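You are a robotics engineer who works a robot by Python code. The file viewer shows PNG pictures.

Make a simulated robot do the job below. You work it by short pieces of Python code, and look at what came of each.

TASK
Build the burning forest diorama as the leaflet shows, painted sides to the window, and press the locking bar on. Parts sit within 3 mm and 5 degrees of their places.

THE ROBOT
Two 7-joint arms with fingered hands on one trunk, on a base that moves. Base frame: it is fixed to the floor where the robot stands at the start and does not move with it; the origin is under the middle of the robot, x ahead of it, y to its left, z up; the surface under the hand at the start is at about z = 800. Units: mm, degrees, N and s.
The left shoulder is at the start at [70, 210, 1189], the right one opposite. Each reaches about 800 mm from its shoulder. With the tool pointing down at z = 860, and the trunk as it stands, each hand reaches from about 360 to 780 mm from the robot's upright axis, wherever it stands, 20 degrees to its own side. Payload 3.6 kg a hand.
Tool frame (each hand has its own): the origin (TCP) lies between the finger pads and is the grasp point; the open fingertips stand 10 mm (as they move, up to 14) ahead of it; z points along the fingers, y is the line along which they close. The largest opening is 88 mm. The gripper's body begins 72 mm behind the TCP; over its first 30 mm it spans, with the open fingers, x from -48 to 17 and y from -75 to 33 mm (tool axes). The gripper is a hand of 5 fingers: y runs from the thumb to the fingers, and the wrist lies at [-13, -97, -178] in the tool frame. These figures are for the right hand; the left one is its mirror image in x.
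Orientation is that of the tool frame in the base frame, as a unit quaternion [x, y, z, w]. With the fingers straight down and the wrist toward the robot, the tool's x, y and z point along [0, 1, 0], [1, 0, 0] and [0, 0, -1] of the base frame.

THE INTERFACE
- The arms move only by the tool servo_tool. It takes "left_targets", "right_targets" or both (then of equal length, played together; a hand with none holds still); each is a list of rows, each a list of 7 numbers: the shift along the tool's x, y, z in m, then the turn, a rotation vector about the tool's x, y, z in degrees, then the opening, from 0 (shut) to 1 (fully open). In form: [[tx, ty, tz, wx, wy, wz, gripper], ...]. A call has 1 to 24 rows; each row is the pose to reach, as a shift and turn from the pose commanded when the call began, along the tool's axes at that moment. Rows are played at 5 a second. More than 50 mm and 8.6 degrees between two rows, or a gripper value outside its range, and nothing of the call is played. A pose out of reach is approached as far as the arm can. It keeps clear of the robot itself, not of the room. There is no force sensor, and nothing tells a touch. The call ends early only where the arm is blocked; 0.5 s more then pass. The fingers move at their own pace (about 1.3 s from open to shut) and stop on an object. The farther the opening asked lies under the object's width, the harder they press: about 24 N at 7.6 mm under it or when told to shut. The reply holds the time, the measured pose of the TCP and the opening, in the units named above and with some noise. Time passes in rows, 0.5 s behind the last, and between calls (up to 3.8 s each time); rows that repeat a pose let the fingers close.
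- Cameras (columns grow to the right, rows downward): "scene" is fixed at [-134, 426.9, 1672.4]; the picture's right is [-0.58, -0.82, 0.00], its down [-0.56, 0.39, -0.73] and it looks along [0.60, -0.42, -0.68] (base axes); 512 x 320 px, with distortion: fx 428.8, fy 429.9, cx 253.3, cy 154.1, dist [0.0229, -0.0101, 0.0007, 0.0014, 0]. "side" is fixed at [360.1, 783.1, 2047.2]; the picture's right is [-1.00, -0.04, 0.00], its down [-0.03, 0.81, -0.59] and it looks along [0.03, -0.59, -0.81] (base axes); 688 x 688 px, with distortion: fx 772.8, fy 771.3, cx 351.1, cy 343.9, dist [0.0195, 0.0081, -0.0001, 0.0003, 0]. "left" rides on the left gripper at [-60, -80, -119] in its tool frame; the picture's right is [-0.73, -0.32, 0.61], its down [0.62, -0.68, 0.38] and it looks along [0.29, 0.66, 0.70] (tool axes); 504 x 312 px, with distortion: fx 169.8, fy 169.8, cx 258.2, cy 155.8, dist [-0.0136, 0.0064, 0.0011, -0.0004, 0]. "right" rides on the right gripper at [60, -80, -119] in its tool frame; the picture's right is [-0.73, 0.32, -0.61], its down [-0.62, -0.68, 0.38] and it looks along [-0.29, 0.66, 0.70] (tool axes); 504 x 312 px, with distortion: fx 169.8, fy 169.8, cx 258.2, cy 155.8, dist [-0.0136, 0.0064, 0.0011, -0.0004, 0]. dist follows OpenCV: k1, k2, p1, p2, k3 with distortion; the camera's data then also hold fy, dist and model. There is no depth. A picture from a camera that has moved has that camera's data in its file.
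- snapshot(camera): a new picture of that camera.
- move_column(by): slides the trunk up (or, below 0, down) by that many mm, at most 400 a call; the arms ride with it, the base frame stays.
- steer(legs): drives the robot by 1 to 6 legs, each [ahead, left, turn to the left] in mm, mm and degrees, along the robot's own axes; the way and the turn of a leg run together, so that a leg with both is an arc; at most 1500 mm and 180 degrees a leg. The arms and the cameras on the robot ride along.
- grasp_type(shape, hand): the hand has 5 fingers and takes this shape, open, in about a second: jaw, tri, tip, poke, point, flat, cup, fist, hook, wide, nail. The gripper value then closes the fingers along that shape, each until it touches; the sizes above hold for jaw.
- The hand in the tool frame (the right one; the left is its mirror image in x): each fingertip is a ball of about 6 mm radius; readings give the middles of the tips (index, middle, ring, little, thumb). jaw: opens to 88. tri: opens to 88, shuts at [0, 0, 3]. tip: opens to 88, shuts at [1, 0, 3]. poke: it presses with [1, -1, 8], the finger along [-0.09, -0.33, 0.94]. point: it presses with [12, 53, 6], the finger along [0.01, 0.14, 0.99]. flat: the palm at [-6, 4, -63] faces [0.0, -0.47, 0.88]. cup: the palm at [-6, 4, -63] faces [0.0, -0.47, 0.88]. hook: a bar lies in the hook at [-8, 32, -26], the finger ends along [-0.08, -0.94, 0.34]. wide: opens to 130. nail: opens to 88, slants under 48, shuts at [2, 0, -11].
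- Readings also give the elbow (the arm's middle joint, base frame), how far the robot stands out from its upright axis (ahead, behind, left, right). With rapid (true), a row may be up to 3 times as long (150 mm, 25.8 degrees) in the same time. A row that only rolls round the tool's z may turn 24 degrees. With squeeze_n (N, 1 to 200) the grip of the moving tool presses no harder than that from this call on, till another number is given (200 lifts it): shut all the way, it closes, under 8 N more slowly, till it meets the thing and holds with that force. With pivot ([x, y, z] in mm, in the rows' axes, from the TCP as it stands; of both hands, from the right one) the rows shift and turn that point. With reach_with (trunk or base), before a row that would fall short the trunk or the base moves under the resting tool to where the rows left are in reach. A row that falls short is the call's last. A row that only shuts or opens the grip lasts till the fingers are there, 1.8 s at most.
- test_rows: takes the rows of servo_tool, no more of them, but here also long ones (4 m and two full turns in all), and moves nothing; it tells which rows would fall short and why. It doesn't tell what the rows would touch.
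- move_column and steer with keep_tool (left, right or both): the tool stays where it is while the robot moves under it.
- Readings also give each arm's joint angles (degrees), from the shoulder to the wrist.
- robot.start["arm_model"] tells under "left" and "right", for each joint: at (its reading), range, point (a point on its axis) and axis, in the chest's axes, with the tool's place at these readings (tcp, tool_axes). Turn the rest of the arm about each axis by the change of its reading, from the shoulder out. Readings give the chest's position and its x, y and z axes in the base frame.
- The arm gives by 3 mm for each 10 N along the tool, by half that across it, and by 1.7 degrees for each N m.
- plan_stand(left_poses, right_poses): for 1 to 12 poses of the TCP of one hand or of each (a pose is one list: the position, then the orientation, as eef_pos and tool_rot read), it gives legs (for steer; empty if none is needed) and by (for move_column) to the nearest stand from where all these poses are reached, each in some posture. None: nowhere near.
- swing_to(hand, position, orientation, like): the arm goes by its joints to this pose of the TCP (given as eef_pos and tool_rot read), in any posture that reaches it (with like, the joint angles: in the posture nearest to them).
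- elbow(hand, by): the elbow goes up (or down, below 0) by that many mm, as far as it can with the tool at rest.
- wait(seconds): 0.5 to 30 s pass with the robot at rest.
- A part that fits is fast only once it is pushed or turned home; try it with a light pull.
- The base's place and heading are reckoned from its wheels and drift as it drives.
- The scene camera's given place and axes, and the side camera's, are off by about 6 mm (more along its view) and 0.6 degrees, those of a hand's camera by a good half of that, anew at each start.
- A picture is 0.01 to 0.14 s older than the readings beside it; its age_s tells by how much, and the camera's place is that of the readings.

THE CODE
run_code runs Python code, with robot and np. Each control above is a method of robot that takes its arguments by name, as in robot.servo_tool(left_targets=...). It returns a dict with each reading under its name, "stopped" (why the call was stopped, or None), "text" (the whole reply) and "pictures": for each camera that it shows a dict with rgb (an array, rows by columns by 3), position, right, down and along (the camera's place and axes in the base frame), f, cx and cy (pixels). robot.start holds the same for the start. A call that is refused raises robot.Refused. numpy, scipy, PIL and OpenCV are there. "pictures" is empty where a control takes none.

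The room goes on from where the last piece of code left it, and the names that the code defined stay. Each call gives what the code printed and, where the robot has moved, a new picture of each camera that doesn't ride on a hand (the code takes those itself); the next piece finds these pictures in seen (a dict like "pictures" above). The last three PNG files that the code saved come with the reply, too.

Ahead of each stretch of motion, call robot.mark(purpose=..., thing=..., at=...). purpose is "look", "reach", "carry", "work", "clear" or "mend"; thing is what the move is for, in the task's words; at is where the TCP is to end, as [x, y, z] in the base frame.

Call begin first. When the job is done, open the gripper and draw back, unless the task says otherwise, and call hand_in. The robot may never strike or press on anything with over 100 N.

Request:
begin()

```text
The code runs in /workdir/runs/start0.
t: 0.0
left_eef_pos: [451.2, 348.7, 1075.9]
left_tool_rot: [0.707, 0.707, -0.001, 0.0]
left_opening: 87.7
left_shape: jaw
left_fingertips: [[-5.1, 48.9, 2.3], [9.1, 50.1, 2.9], [23.0, 49.8, 0.1], [35.8, 48.0, -16.4], [-0.1, -50.1, 0.3]]
left_joint angles: [28.7, 80.4, -10.5, 125.8, 70.9, -80.6, 37.6]
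left_elbow: [122.2, 509.8, 1154.2]
right_eef_pos: [473.5, -26.1, 1167.5]
right_tool_rot: [0.707, 0.707, -0.001, 0.0]
right_opening: 87.6
right_shape: jaw
right_fingertips: [[4.5, 48.9, 2.1], [-9.7, 49.7, 2.6], [-22.8, 50.0, 0.1], [-36.0, 47.9, -15.9], [0.0, -50.2, 1.5]]
right_joint angles: [126.2, 26.9, -99.8, 112.3, -94.6, 80.9, -94.2]
right_elbow: [302.9, -325.9, 1354.4]
trunk travel left (down, up): [-725.0, 215.0]
robot x, y, heading: [-1.4, -1.1, -0.1]
stands out: [537.0, 267.0, 585.0, 384.0]
chest position: [2.8, 1.4, 1188.6]
chest axes: [[1.0, 0.0, -0.0023], [0.0, 1.0, -0.0012], [0.0023, 0.0012, 1.0]]
at 0 s; pictures: scene, side
```

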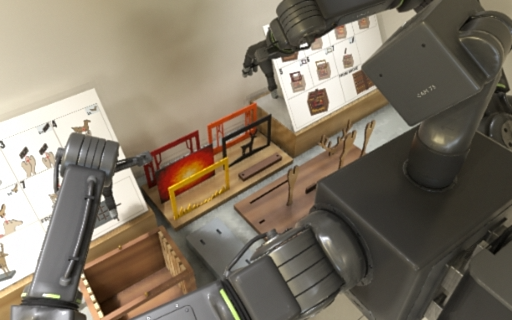

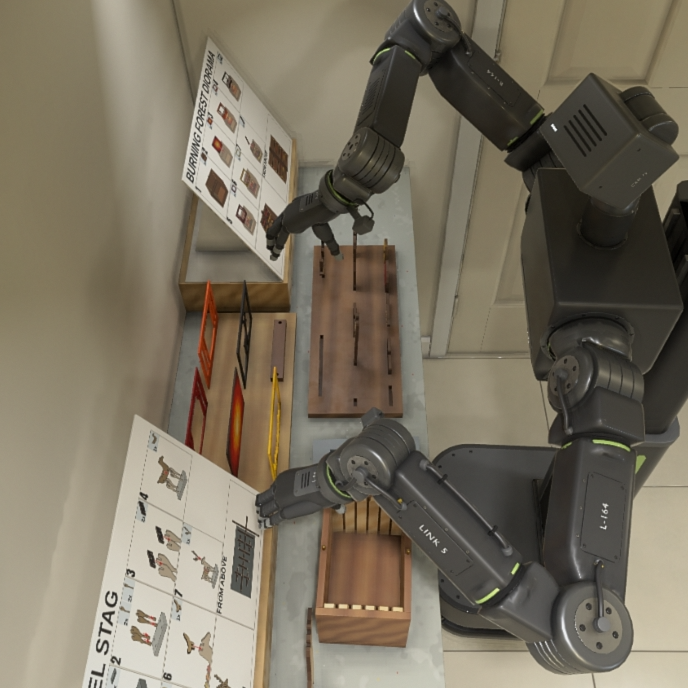

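```python
from PIL import Image
import cv2, json
print(robot.start.keys())
print(robot.start['arm_model'])
P={}
for c in ['scene','side','left','right']:
    r=robot.snapshot(camera=c)
    P[c]=r['pictures'][c]
    print(c,{k:v for k,v in P[c].items() if k!='rgb'})
def save(im,name,s=1,box=None):
    if isinstance(im,dict): im=im['rgb']
    im=np.asarray(im)
    if box: im=im[box[1]:box[3],box[0]:box[2]]
    im=cv2.resize(im,None,fx=s,fy=s,interpolation=cv2.INTER_CUBIC)
    Image.fromarray(im).save(name)
save(P['left'],'l.png',3);save(P['right'],'r.png',3);save(P['scene'],'s.png',3)
```

```text
dict_keys(['stopped', 'text', 't', 'left_eef_pos', 'left_tool_rot', 'left_opening', 'left_shape', 'left_fingertips', 'left_joint angles', 'left_elbow', 'right_eef_pos', 'right_tool_rot', 'right_opening', 'right_shape', 'right_fingertips', 'right_joint angles', 'right_elbow', 'trunk travel left (down, up)', 'robot x, y, heading', 'stands out', 'chest position', 'chest axes', 'pictures', 'arm_model'])
{'left': {'at': [28.67, 80.36, -10.53, 125.83, 70.9, -80.58, 37.61], 'range': [[-66.0, 170.0], [-23.0, 147.0], [-147.0, 147.0], [2.0, 144.0], [-164.0, 164.0], [-81.0, 81.0], [-172.0, 172.0]], 'point': [[67.3, 141.0, 0.5], [67.3, 208.9, 0.5], [74.7, 299.7, -12.9], [119.6, 510.5, -34.9], [204.9, 477.1, -1.2], [347.8, 357.8, 66.4], [381.1, 357.9, 22.6]], 'axis': [[0.0, -1.0, -0.0012], [0.8763, -0.0006, 0.4818], [-0.0806, -0.9861, 0.1455], [0.3069, -0.1635, -0.9376], [-0.7216, 0.6024, -0.3412], [-0.486, -0.7918, -0.3699], [-0.6044, -0.0012, 0.7967]], 'slides': [False, False, False, False, False, False, False], 'tcp': [445.3, 345.5, -111.1], 'tool_axes': [[-0.0003, 1.0, 0.0013], [1.0, 0.0002, 0.0033], [0.0033, 0.0013, -1.0]]}, 'right': {'at': [126.16, 26.94, -99.77, 112.26, -94.65, 80.88,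 -94.24], 'range': [[-66.0, 170.0], [-23.0, 147.0], [-147.0, 147.0], [2.0, 144.0], [-164.0, 164.0], [-81.0, 81.0], [-172.0, 172.0]], 'point': [[67.3, -143.7, 0.1], [67.3, -211.7, 0.1], [133.4, -253.4, 48.6], [301.1, -325.3, 165.5], [339.9, -236.0, 173.6], [370.3, -41.0, 157.6], [403.6, -40.9, 113.8]], 'axis': [[0.0, -1.0, -0.0012], [0.5918, 0.0009, -0.8061], [0.7186, -0.4537, 0.5271], [-0.5213, 0.1503, 0.84], [0.1537, 0.9848, -0.0807], [-0.7944, 0.0746, -0.6028], [0.6046, 0.0012, -0.7966]], 'slides': [False, False, False, False, False, False, False], 'tcp': [467.8, -28.1, -19.9], 'tool_axes': [[-0.0002, 1.0, 0.0014], [1.0, 0.0002, 0.0035], [0.0035, 0.0014, -1.0]]}}
scene {'position': array([-134. ,  426.9, 1672.4]), 'right': array([-0.5765, -0.8171,  0.    ]), 'down': array([-0.5551,  0.3917, -0.7338]), 'along': array([ 0.5996, -0.4231, -0.6794]), 'f': 428.8, 'cx': 253.3, 'cy': 154.1, 'fy': 429.9, 'dist': array([ 0.0229, -0.0101,  0.0007,  0.0014,  0.    ]), 'model': 'radial', 'age_s': 0.043}
side {'position': array([ 360.1,  783.1, 2047.2]), 'right': array([-0.9991, -0.0432,  0.    ]), 'down': array([-0.0349,  0.8074, -0.589 ]), 'along': array([ 0.0254, -0.5884, -0.8081]), 'f': 772.8, 'cx': 351.1, 'cy': 343.9, 'fy': 771.3, 'dist': array([ 0.0195,  0.0081, -0.0001,  0.0003,  0.    ]), 'model': 'radial', 'age_s': 0.032}
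left {'position': array([ 369.6,  288. , 1195.5]), 'right': array([-0.3234, -0.7264, -0.6065]), 'down': array([-0.681 ,  0.6237, -0.3838]), 'along': array([ 0.657 ,  0.2889, -0.6964]), 'f': 169.8, 'cx': 258.2, 'cy': 155.8, 'fy': 169.8, 'dist': array([-0.0136,  0.0064,  0.0011, -0.0004,  0.    ]), 'model': 'radial', 'age_s': 0.03}
right {'position': array([ 392.9,   34.2, 1286.6]), 'right': array([ 0.3232, -0.7255,  0.6077]), 'down': array([-0.6814, -0.624 , -0.3825]), 'along': array([ 0.6567, -0.2905, -0.696 ]), 'f': 169.8, 'cx': 258.2, 'cy': 155.8, 'fy': 169.8, 'dist': array([-0.0136,  0.0064,  0.0011, -0.0004,  0.    ]), 'model': 'radial', 'age_s': 0.041}
at 0 s; pictures: l.png, r.png, s.png
```

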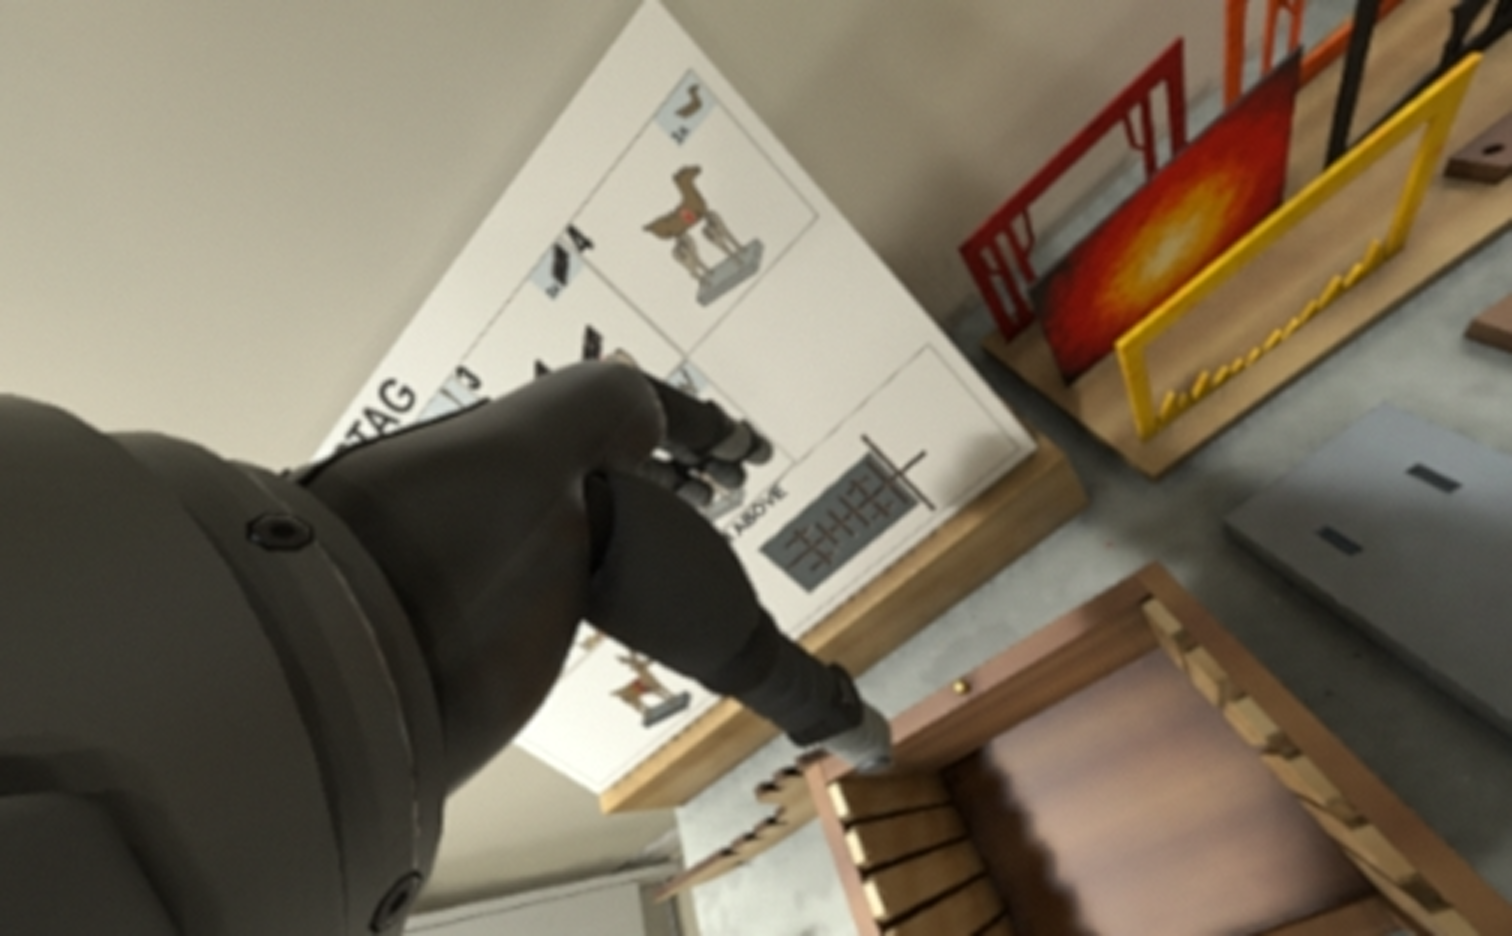

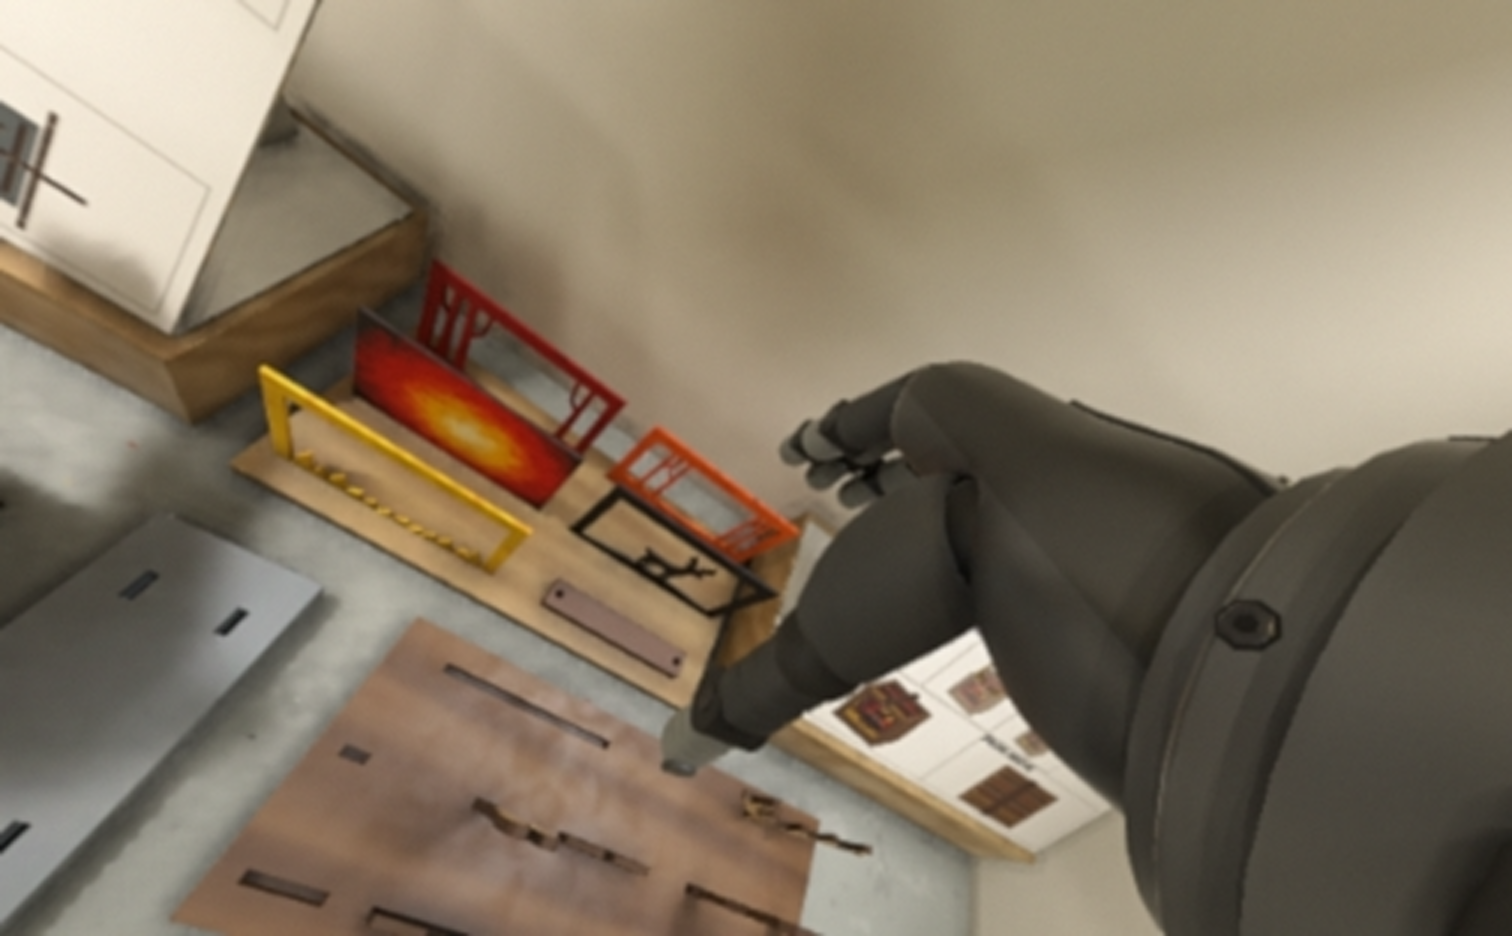

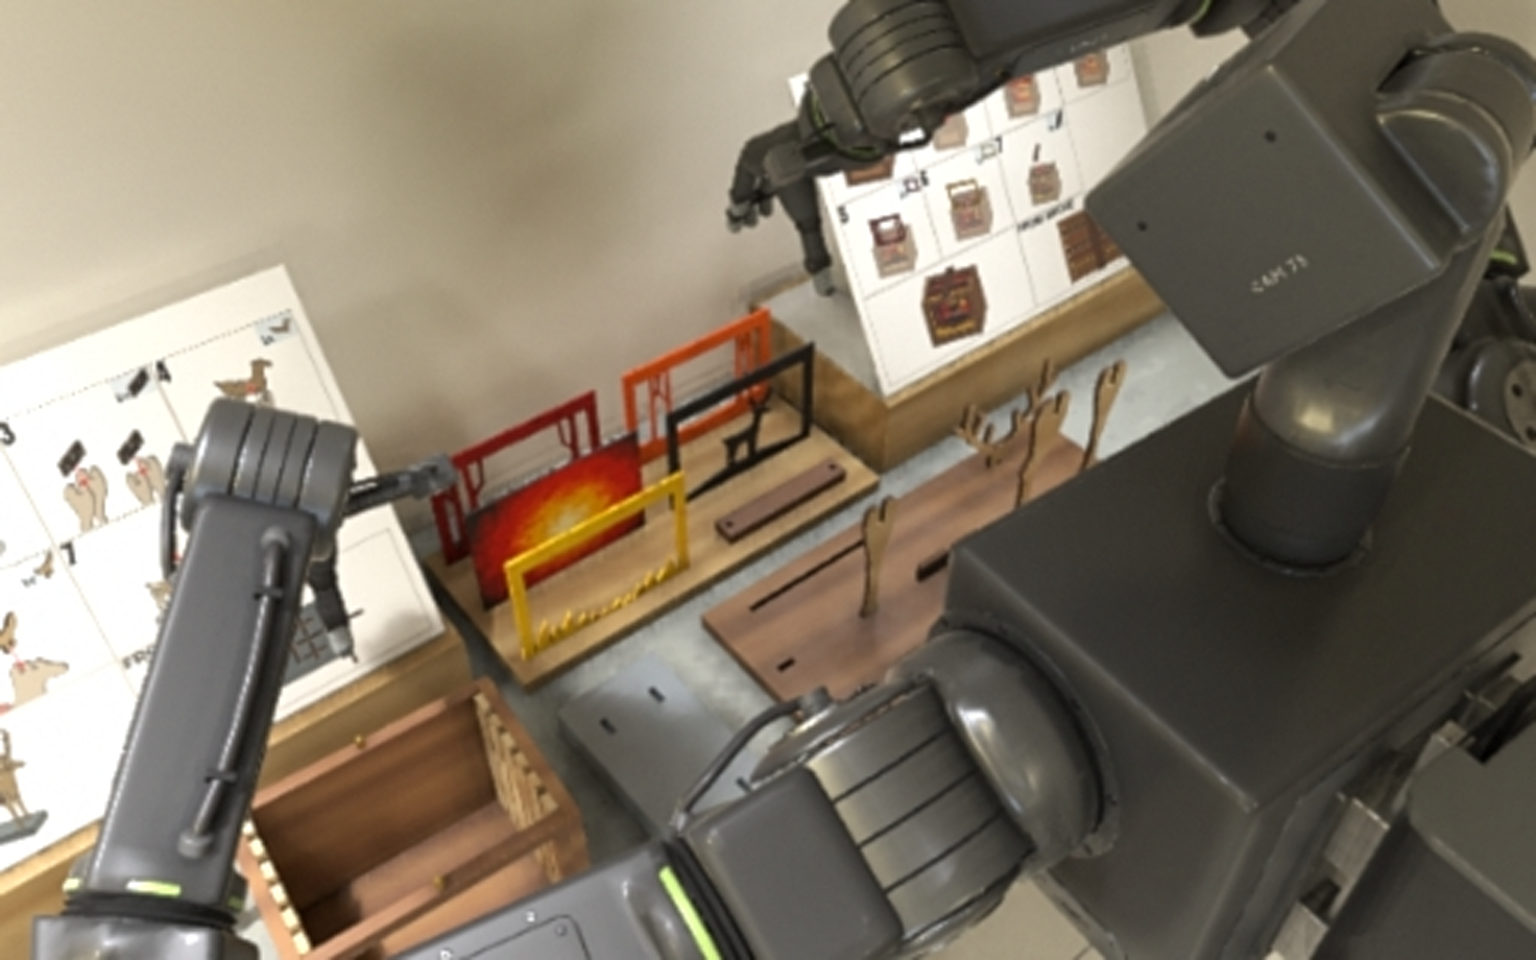

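```python
def avg(c,n=8):
    ims=[]
    for i in range(n):
        p=robot.snapshot(camera=c)['pictures'][c]; ims.append(p['rgb'].astype(float))
    p=dict(p); p['rgb']=np.clip(np.mean(ims,0),0,255).astype(np.uint8); return p
for c in P: P[c]=avg(c,10)
save(P['side'],'a.png',5,(170,30,320,290))
save(P['side'],'b.png',4,(170,270,450,660))
save(P['scene'],'c.png',9,(255,5,395,140))
print(robot.snapshot(camera='side')['text'])
```

```text
taken
at 0 s; pictures: a.png, b.png, c.png
```

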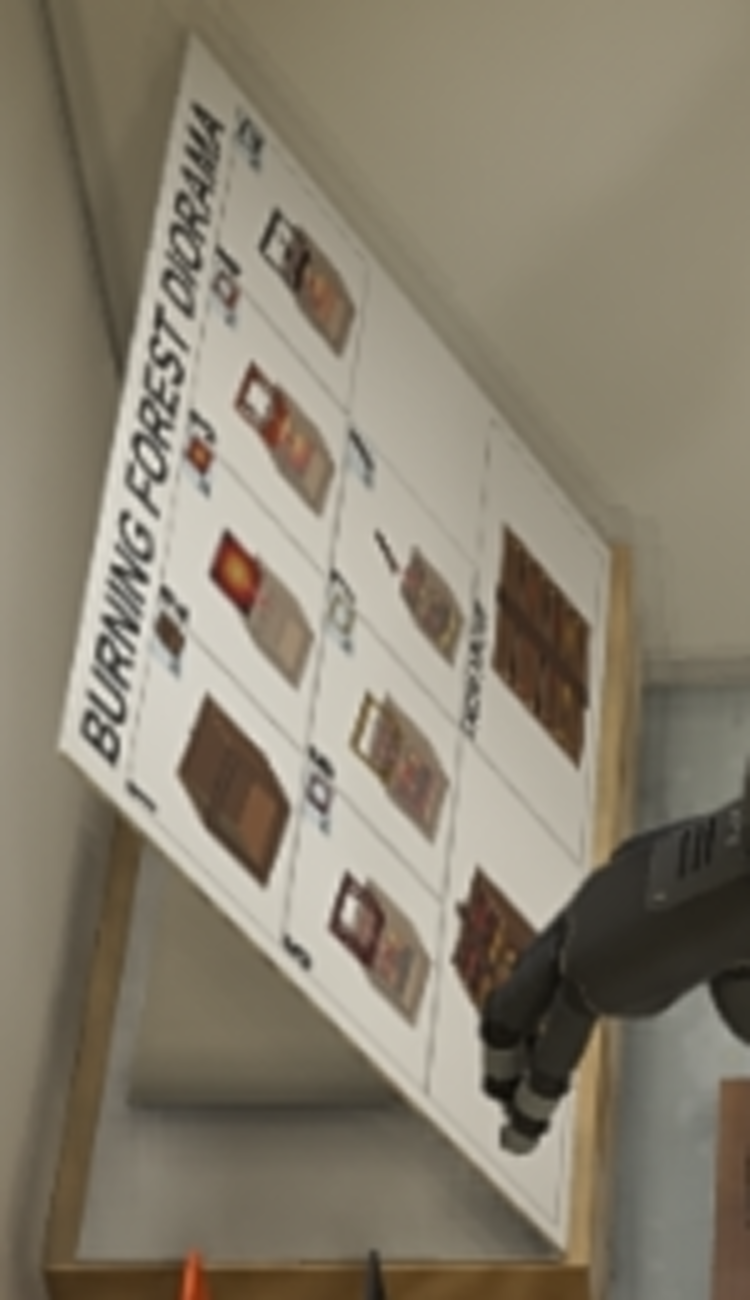

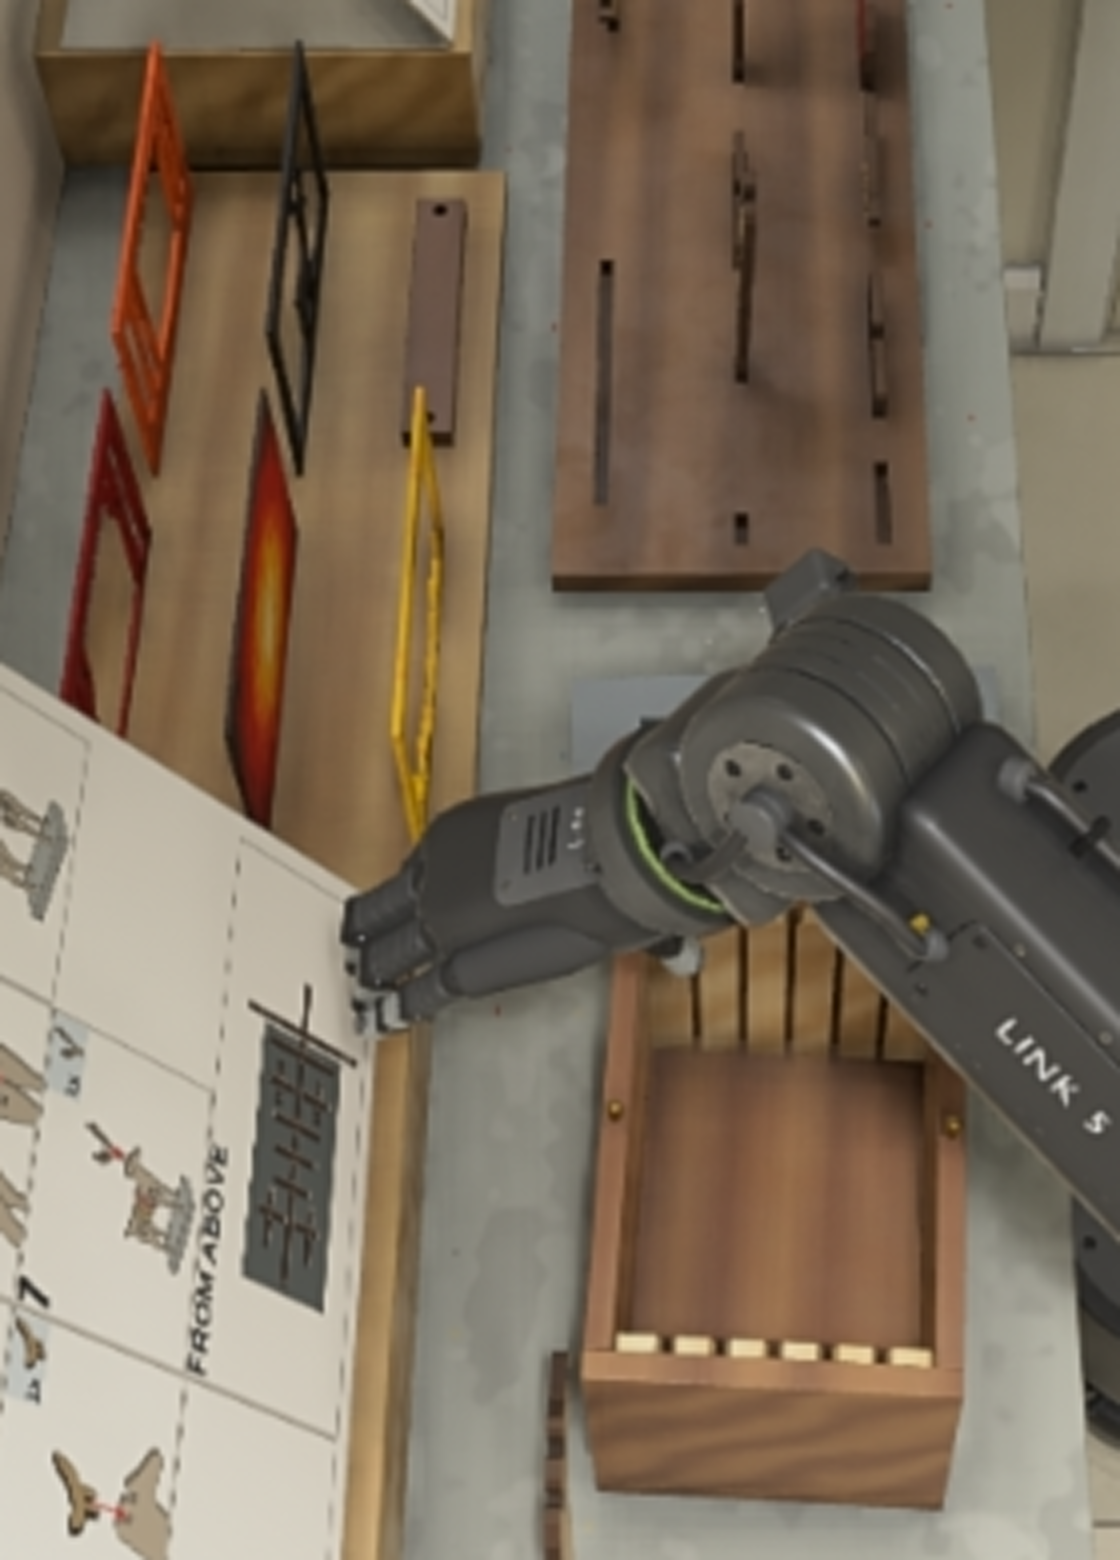

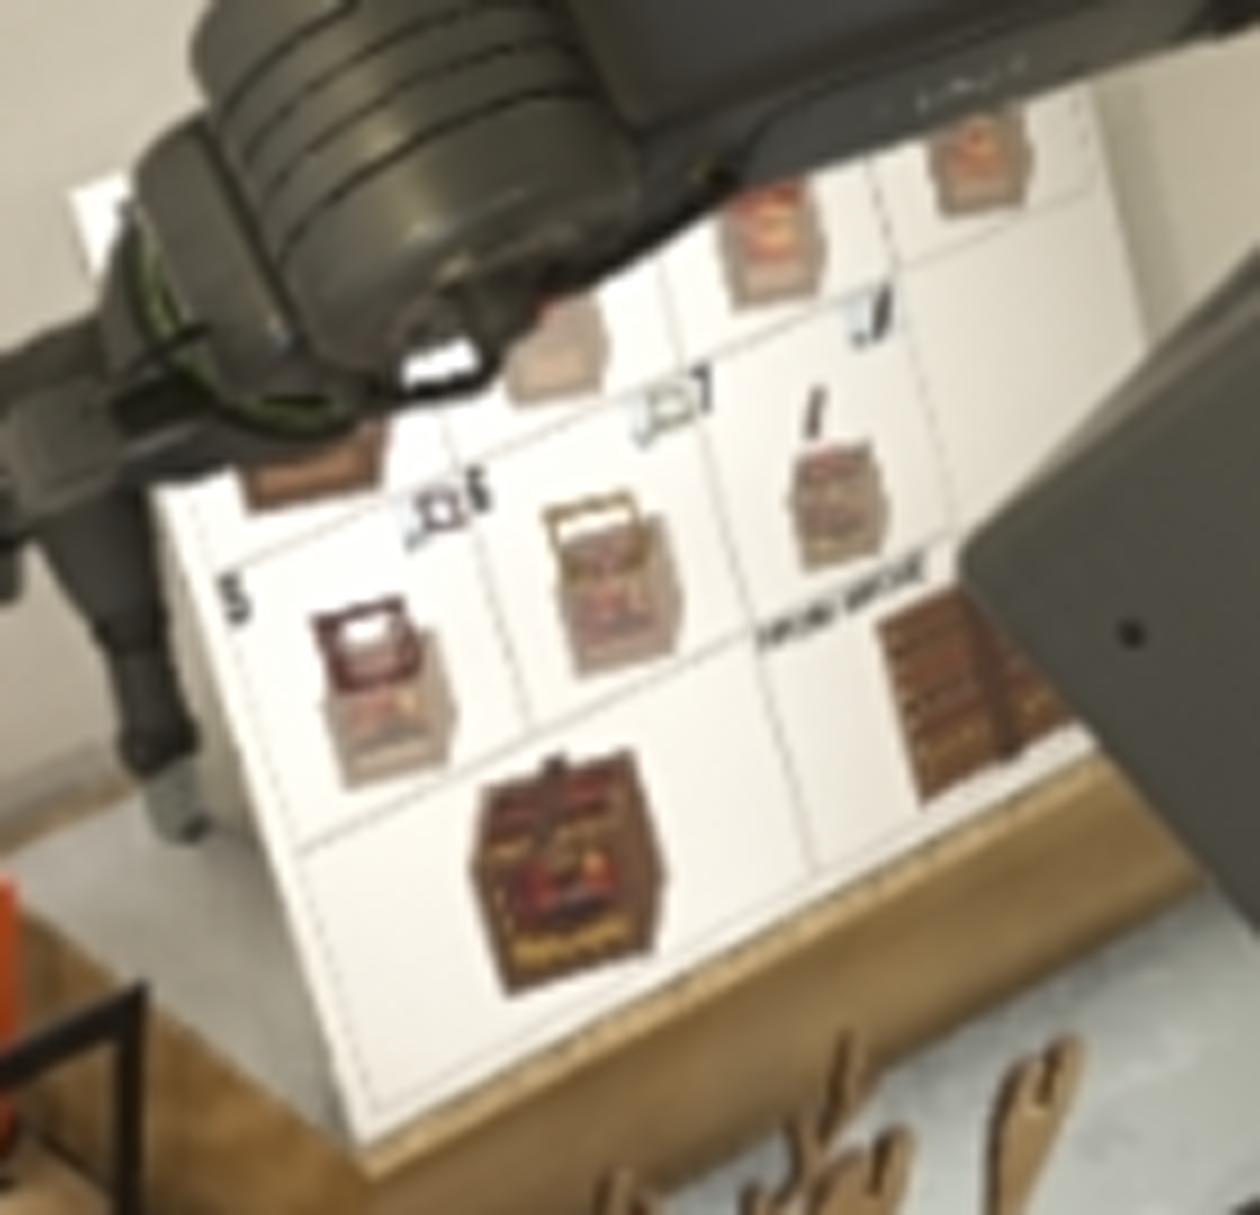

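```python
def ray(p,uv):
    K=np.array([[p['f'],0,p['cx']],[0,p['fy'],p['cy']],[0,0,1]])
    n=cv2.undistortPoints(np.array([[uv]],float),K,np.array(p['dist']))[0,0]
    d=n[0]*np.array(p['right'])+n[1]*np.array(p['down'])+np.array(p['along'])
    return np.array(p['position'],float),d/np.linalg.norm(d)
def proj(p,X):
    X=np.atleast_2d(X).astype(float)-p['position']
    c=np.stack([X@p['right'],X@p['down'],X@p['along']],1)
    x=c[:,0]/c[:,2];y=c[:,1]/c[:,2];k1,k2,p1,p2,k3=p['dist']
    r2=x*x+y*y;s=1+k1*r2+k2*r2**2+k3*r2**3
    xd=x*s+2*p1*x*y+p2*(r2+2*x*x);yd=y*s+p1*(r2+2*y*y)+2*p2*x*y
    return np.stack([p['f']*xd+p['cx'],p['fy']*yd+p['cy']],1)
def tri(*obs):
    A=np.zeros((3,3));b=np.zeros(3);R=[]
    for p,uv in obs:
        o,d=ray(p,uv);M=np.eye(3)-np.outer(d,d);A+=M;b+=M@o;R.append((o,M))
    X=np.linalg.solve(A,b)
    return X.round(1),[round(float(np.linalg.norm(M@(X-o))),1) for o,M in R]
def onz(p,uv,z):
    o,d=ray(p,uv);return o+d*(z-o[2])/d[2]
src=np.float32([[170+59/5,30+748/5],[170+193/5,30+33/5],[170+612/5,30+548/5],[170+566/5,30+1255/5]])-0.4
dst=np.float32([[0,0],[1400,0],[1400,1200],[0,1200]])
H=cv2.getPerspectiveTransform(src,dst)
Image.fromarray(cv2.warpPerspective(P['side']['rgb'],H,(1400,1200),flags=cv2.INTER_LANCZOS4)).save('a.png')
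save(P['right'],'b.png',10,(260,200,380,295))
save(P['right'],'c.png',7,(70,80,280,240))
```

```text
at 0 s; pictures: a.png, b.png, c.png
```

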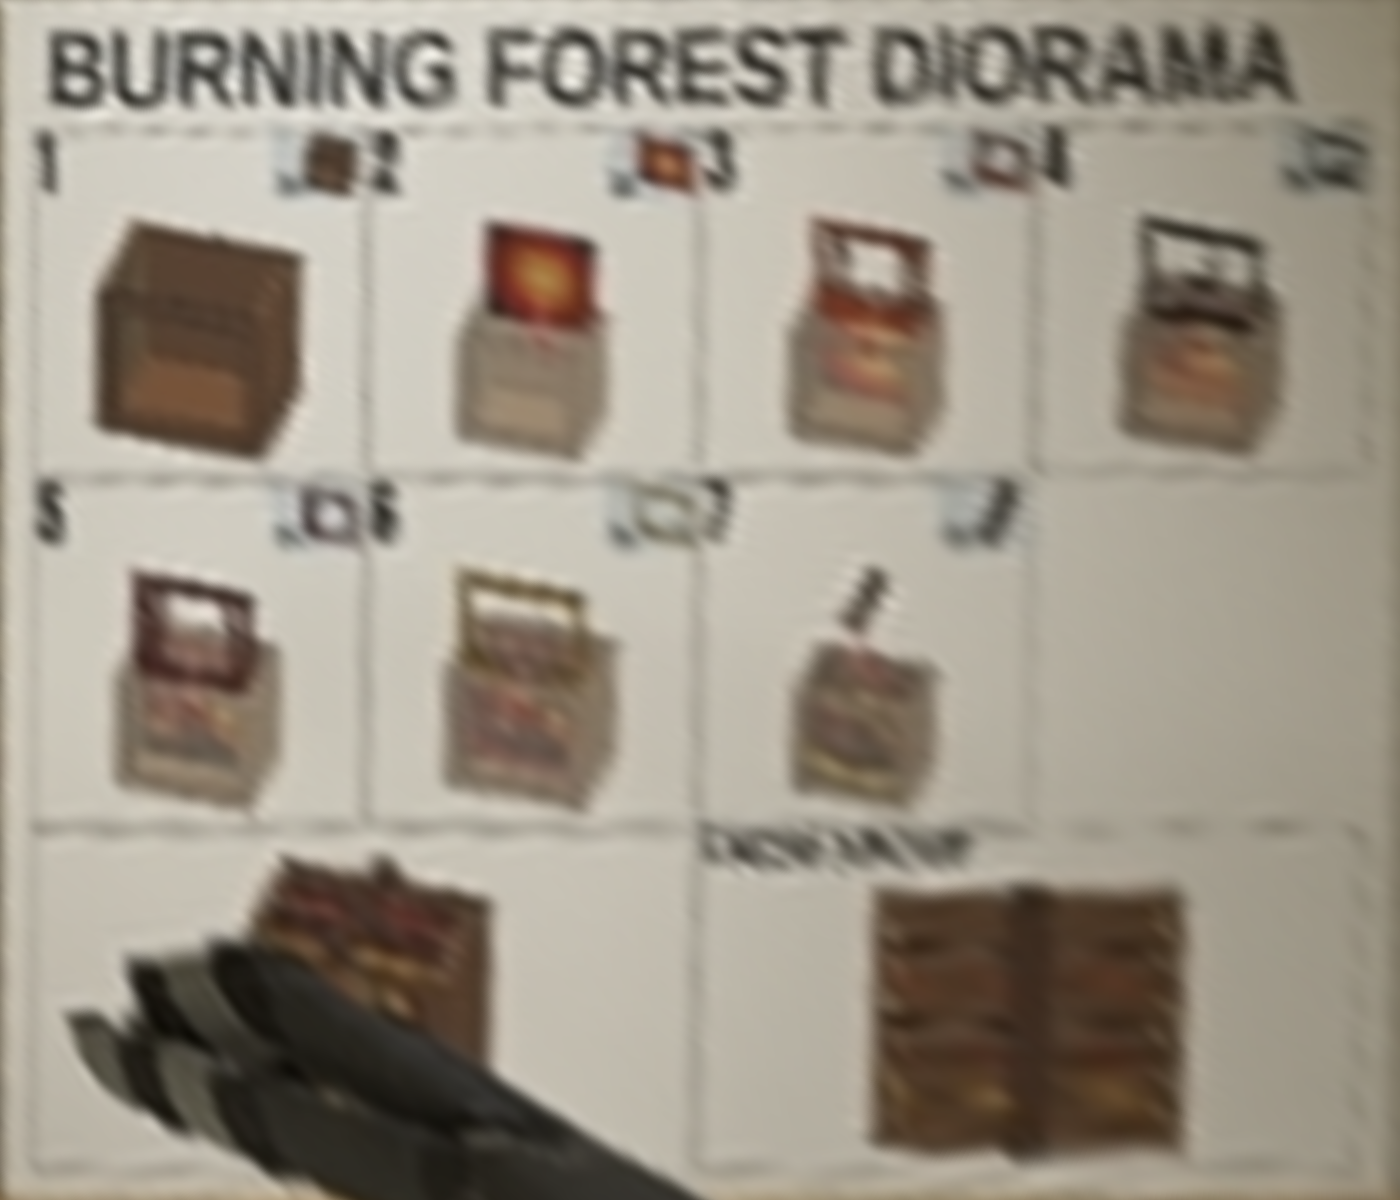

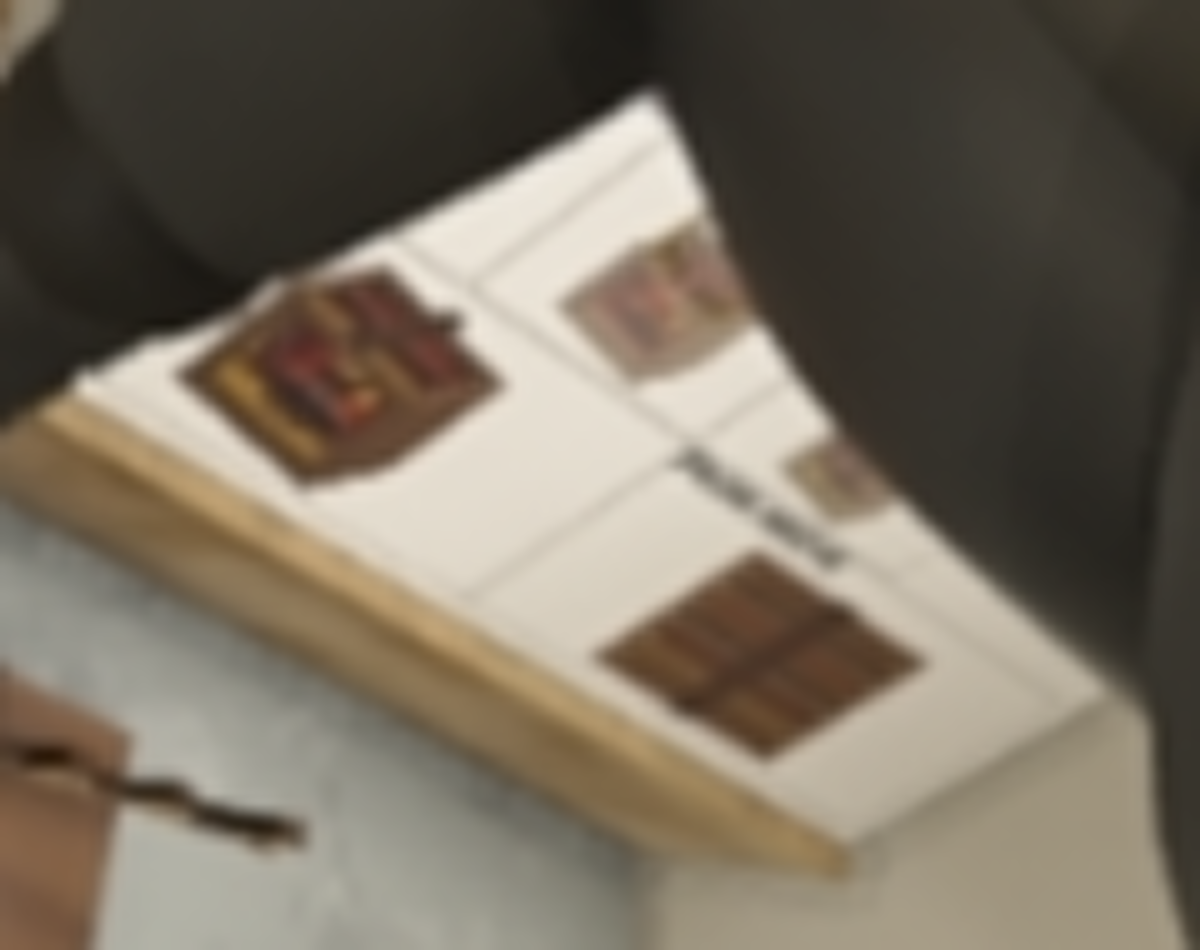

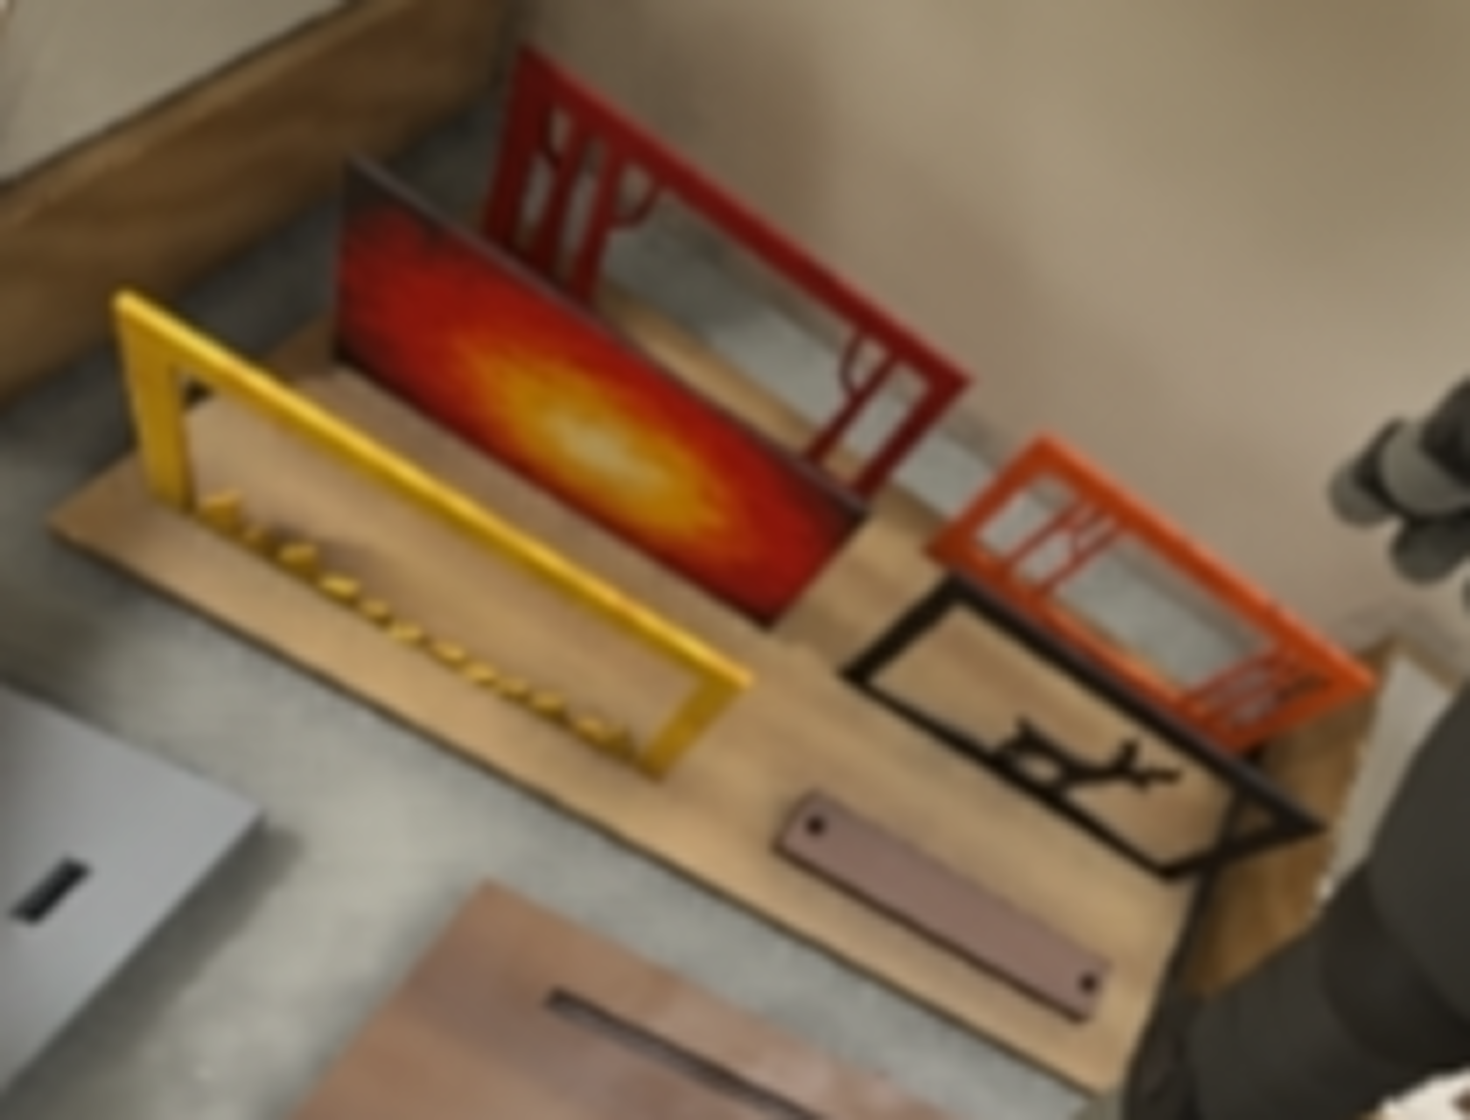

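```python
def U(X,Y,s,off=(0,0)): return ((X+.5)/s-.5+off[0],(Y+.5)/s-.5+off[1])
sd=lambda X,Y:(P['side'],U(X,Y,4,(170,270)))
sc=lambda X,Y:(P['scene'],U(X,Y,3))
lf=lambda X,Y:(P['left'],U(X,Y,3))
rt=lambda X,Y:(P['right'],U(X,Y,7,(70,80)))
pts={
'pinB':[sd(615,1108),sc(361,741),lf(961,686)],
'pinF':[sd(952,1125),sc(438,882)],
'boxBR':[sc(488,678),lf(1155,562)],
'yelL':[sd(397,735),sc(508,566),lf(1120,345),rt(120,295)],
'yelR':[sd(419,388),sc(683,474),lf(1478,55),rt(748,680)],
'fireL':[sd(230,738),sc(466,517),lf(1030,292),rt(352,155)],
'fireR':[sd(263,390),sc(637,434),lf(1300,47),rt(866,510)],
'redL':[lf(962,250),rt(525,47)],
'redR':[sd(106,390),sc(595,392),lf(1182,38),rt(968,380)],
'orL':[sd(116,332),sc(625,377),rt(1042,436)],
'orR':[sd(156,42),sc(768,310),rt(1375,683)],
'blL':[sd(271,332),sc(669,414),rt(950,575)],
'blR':[sd(299,42),sc(813,344),rt(1325,826)],
'barHL':[sd(430,415),sc(730,526),rt(817,825)],
'barHR':[sd(440,210),sc(832,467),rt(1088,984)],
'yelRb':[sd(440,535),sc(686,567),lf(1400,250),rt(660,775)],
'fireRb':[sd(295,530),sc(644,524),rt(770,625)],
'rackFR':[sd(503,172),sc(878,480)],
'rackFL':[sc(527,686),lf(1155,470),rt(50,522)],
}
for k,v in pts.items(): print(k,*tri(*v))
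save(P['left'],'a.png',6,(250,170,504,312))
save(P['scene'],'b.png',9,(70,210,210,320))
save(P['side'],'c.png',9,(305,480,425,655))
```

```text
pinB [422.9 354.9 959.3] [5.7, 3.9, 3.5]
pinF [297.9 359.8 967.4] [3.9, 3.9]
boxBR [425.5 261.8 960. ] [0.9, 0.9]
yelL [522.  198.  941.3] [5.3, 5.0, 1.2, 3.6]
yelR [529.8  32.5 943.2] [4.5, 5.0, 2.8, 4.2]
fireL [588.9 200.9 939.7] [5.3, 6.0, 2.6, 3.6]
fireR [595.8  37.2 942.9] [3.1, 4.2, 2.5, 3.2]
redL [658.9 202.6 934.8] [1.2, 1.2]
redR [663.2  39.4 942.4] [2.6, 5.7, 3.4, 2.8]
orL [662.6   8.9 947.1] [3.6, 4.6, 4.1]
orR [ 666.  -149.2  954.8] [1.1, 2.9, 3.4]
blL [594.6   5.9 948.9] [4.5, 4.9, 4.3]
blR [ 599.  -150.5  956.7] [1.1, 1.8, 2.5]
barHL [537.4 -17.6 850. ] [5.2, 3.8, 5.1]
barHR [ 541.4 -133.5  857.2] [3.8, 2.4, 4.3]
yelRb [529.9  34.4 829.8] [6.3, 6.3, 2.6, 5.8]
fireRb [595.1  38.  835.2] [5.4, 4.3, 4.8]
rackFR [ 511.1 -161.2  849.2] [0.2, 0.2]
rackFL [503.5 206.8 824.3] [3.5, 1.1, 2.4]
at 0 s; pictures: a.png, b.png, c.png
```

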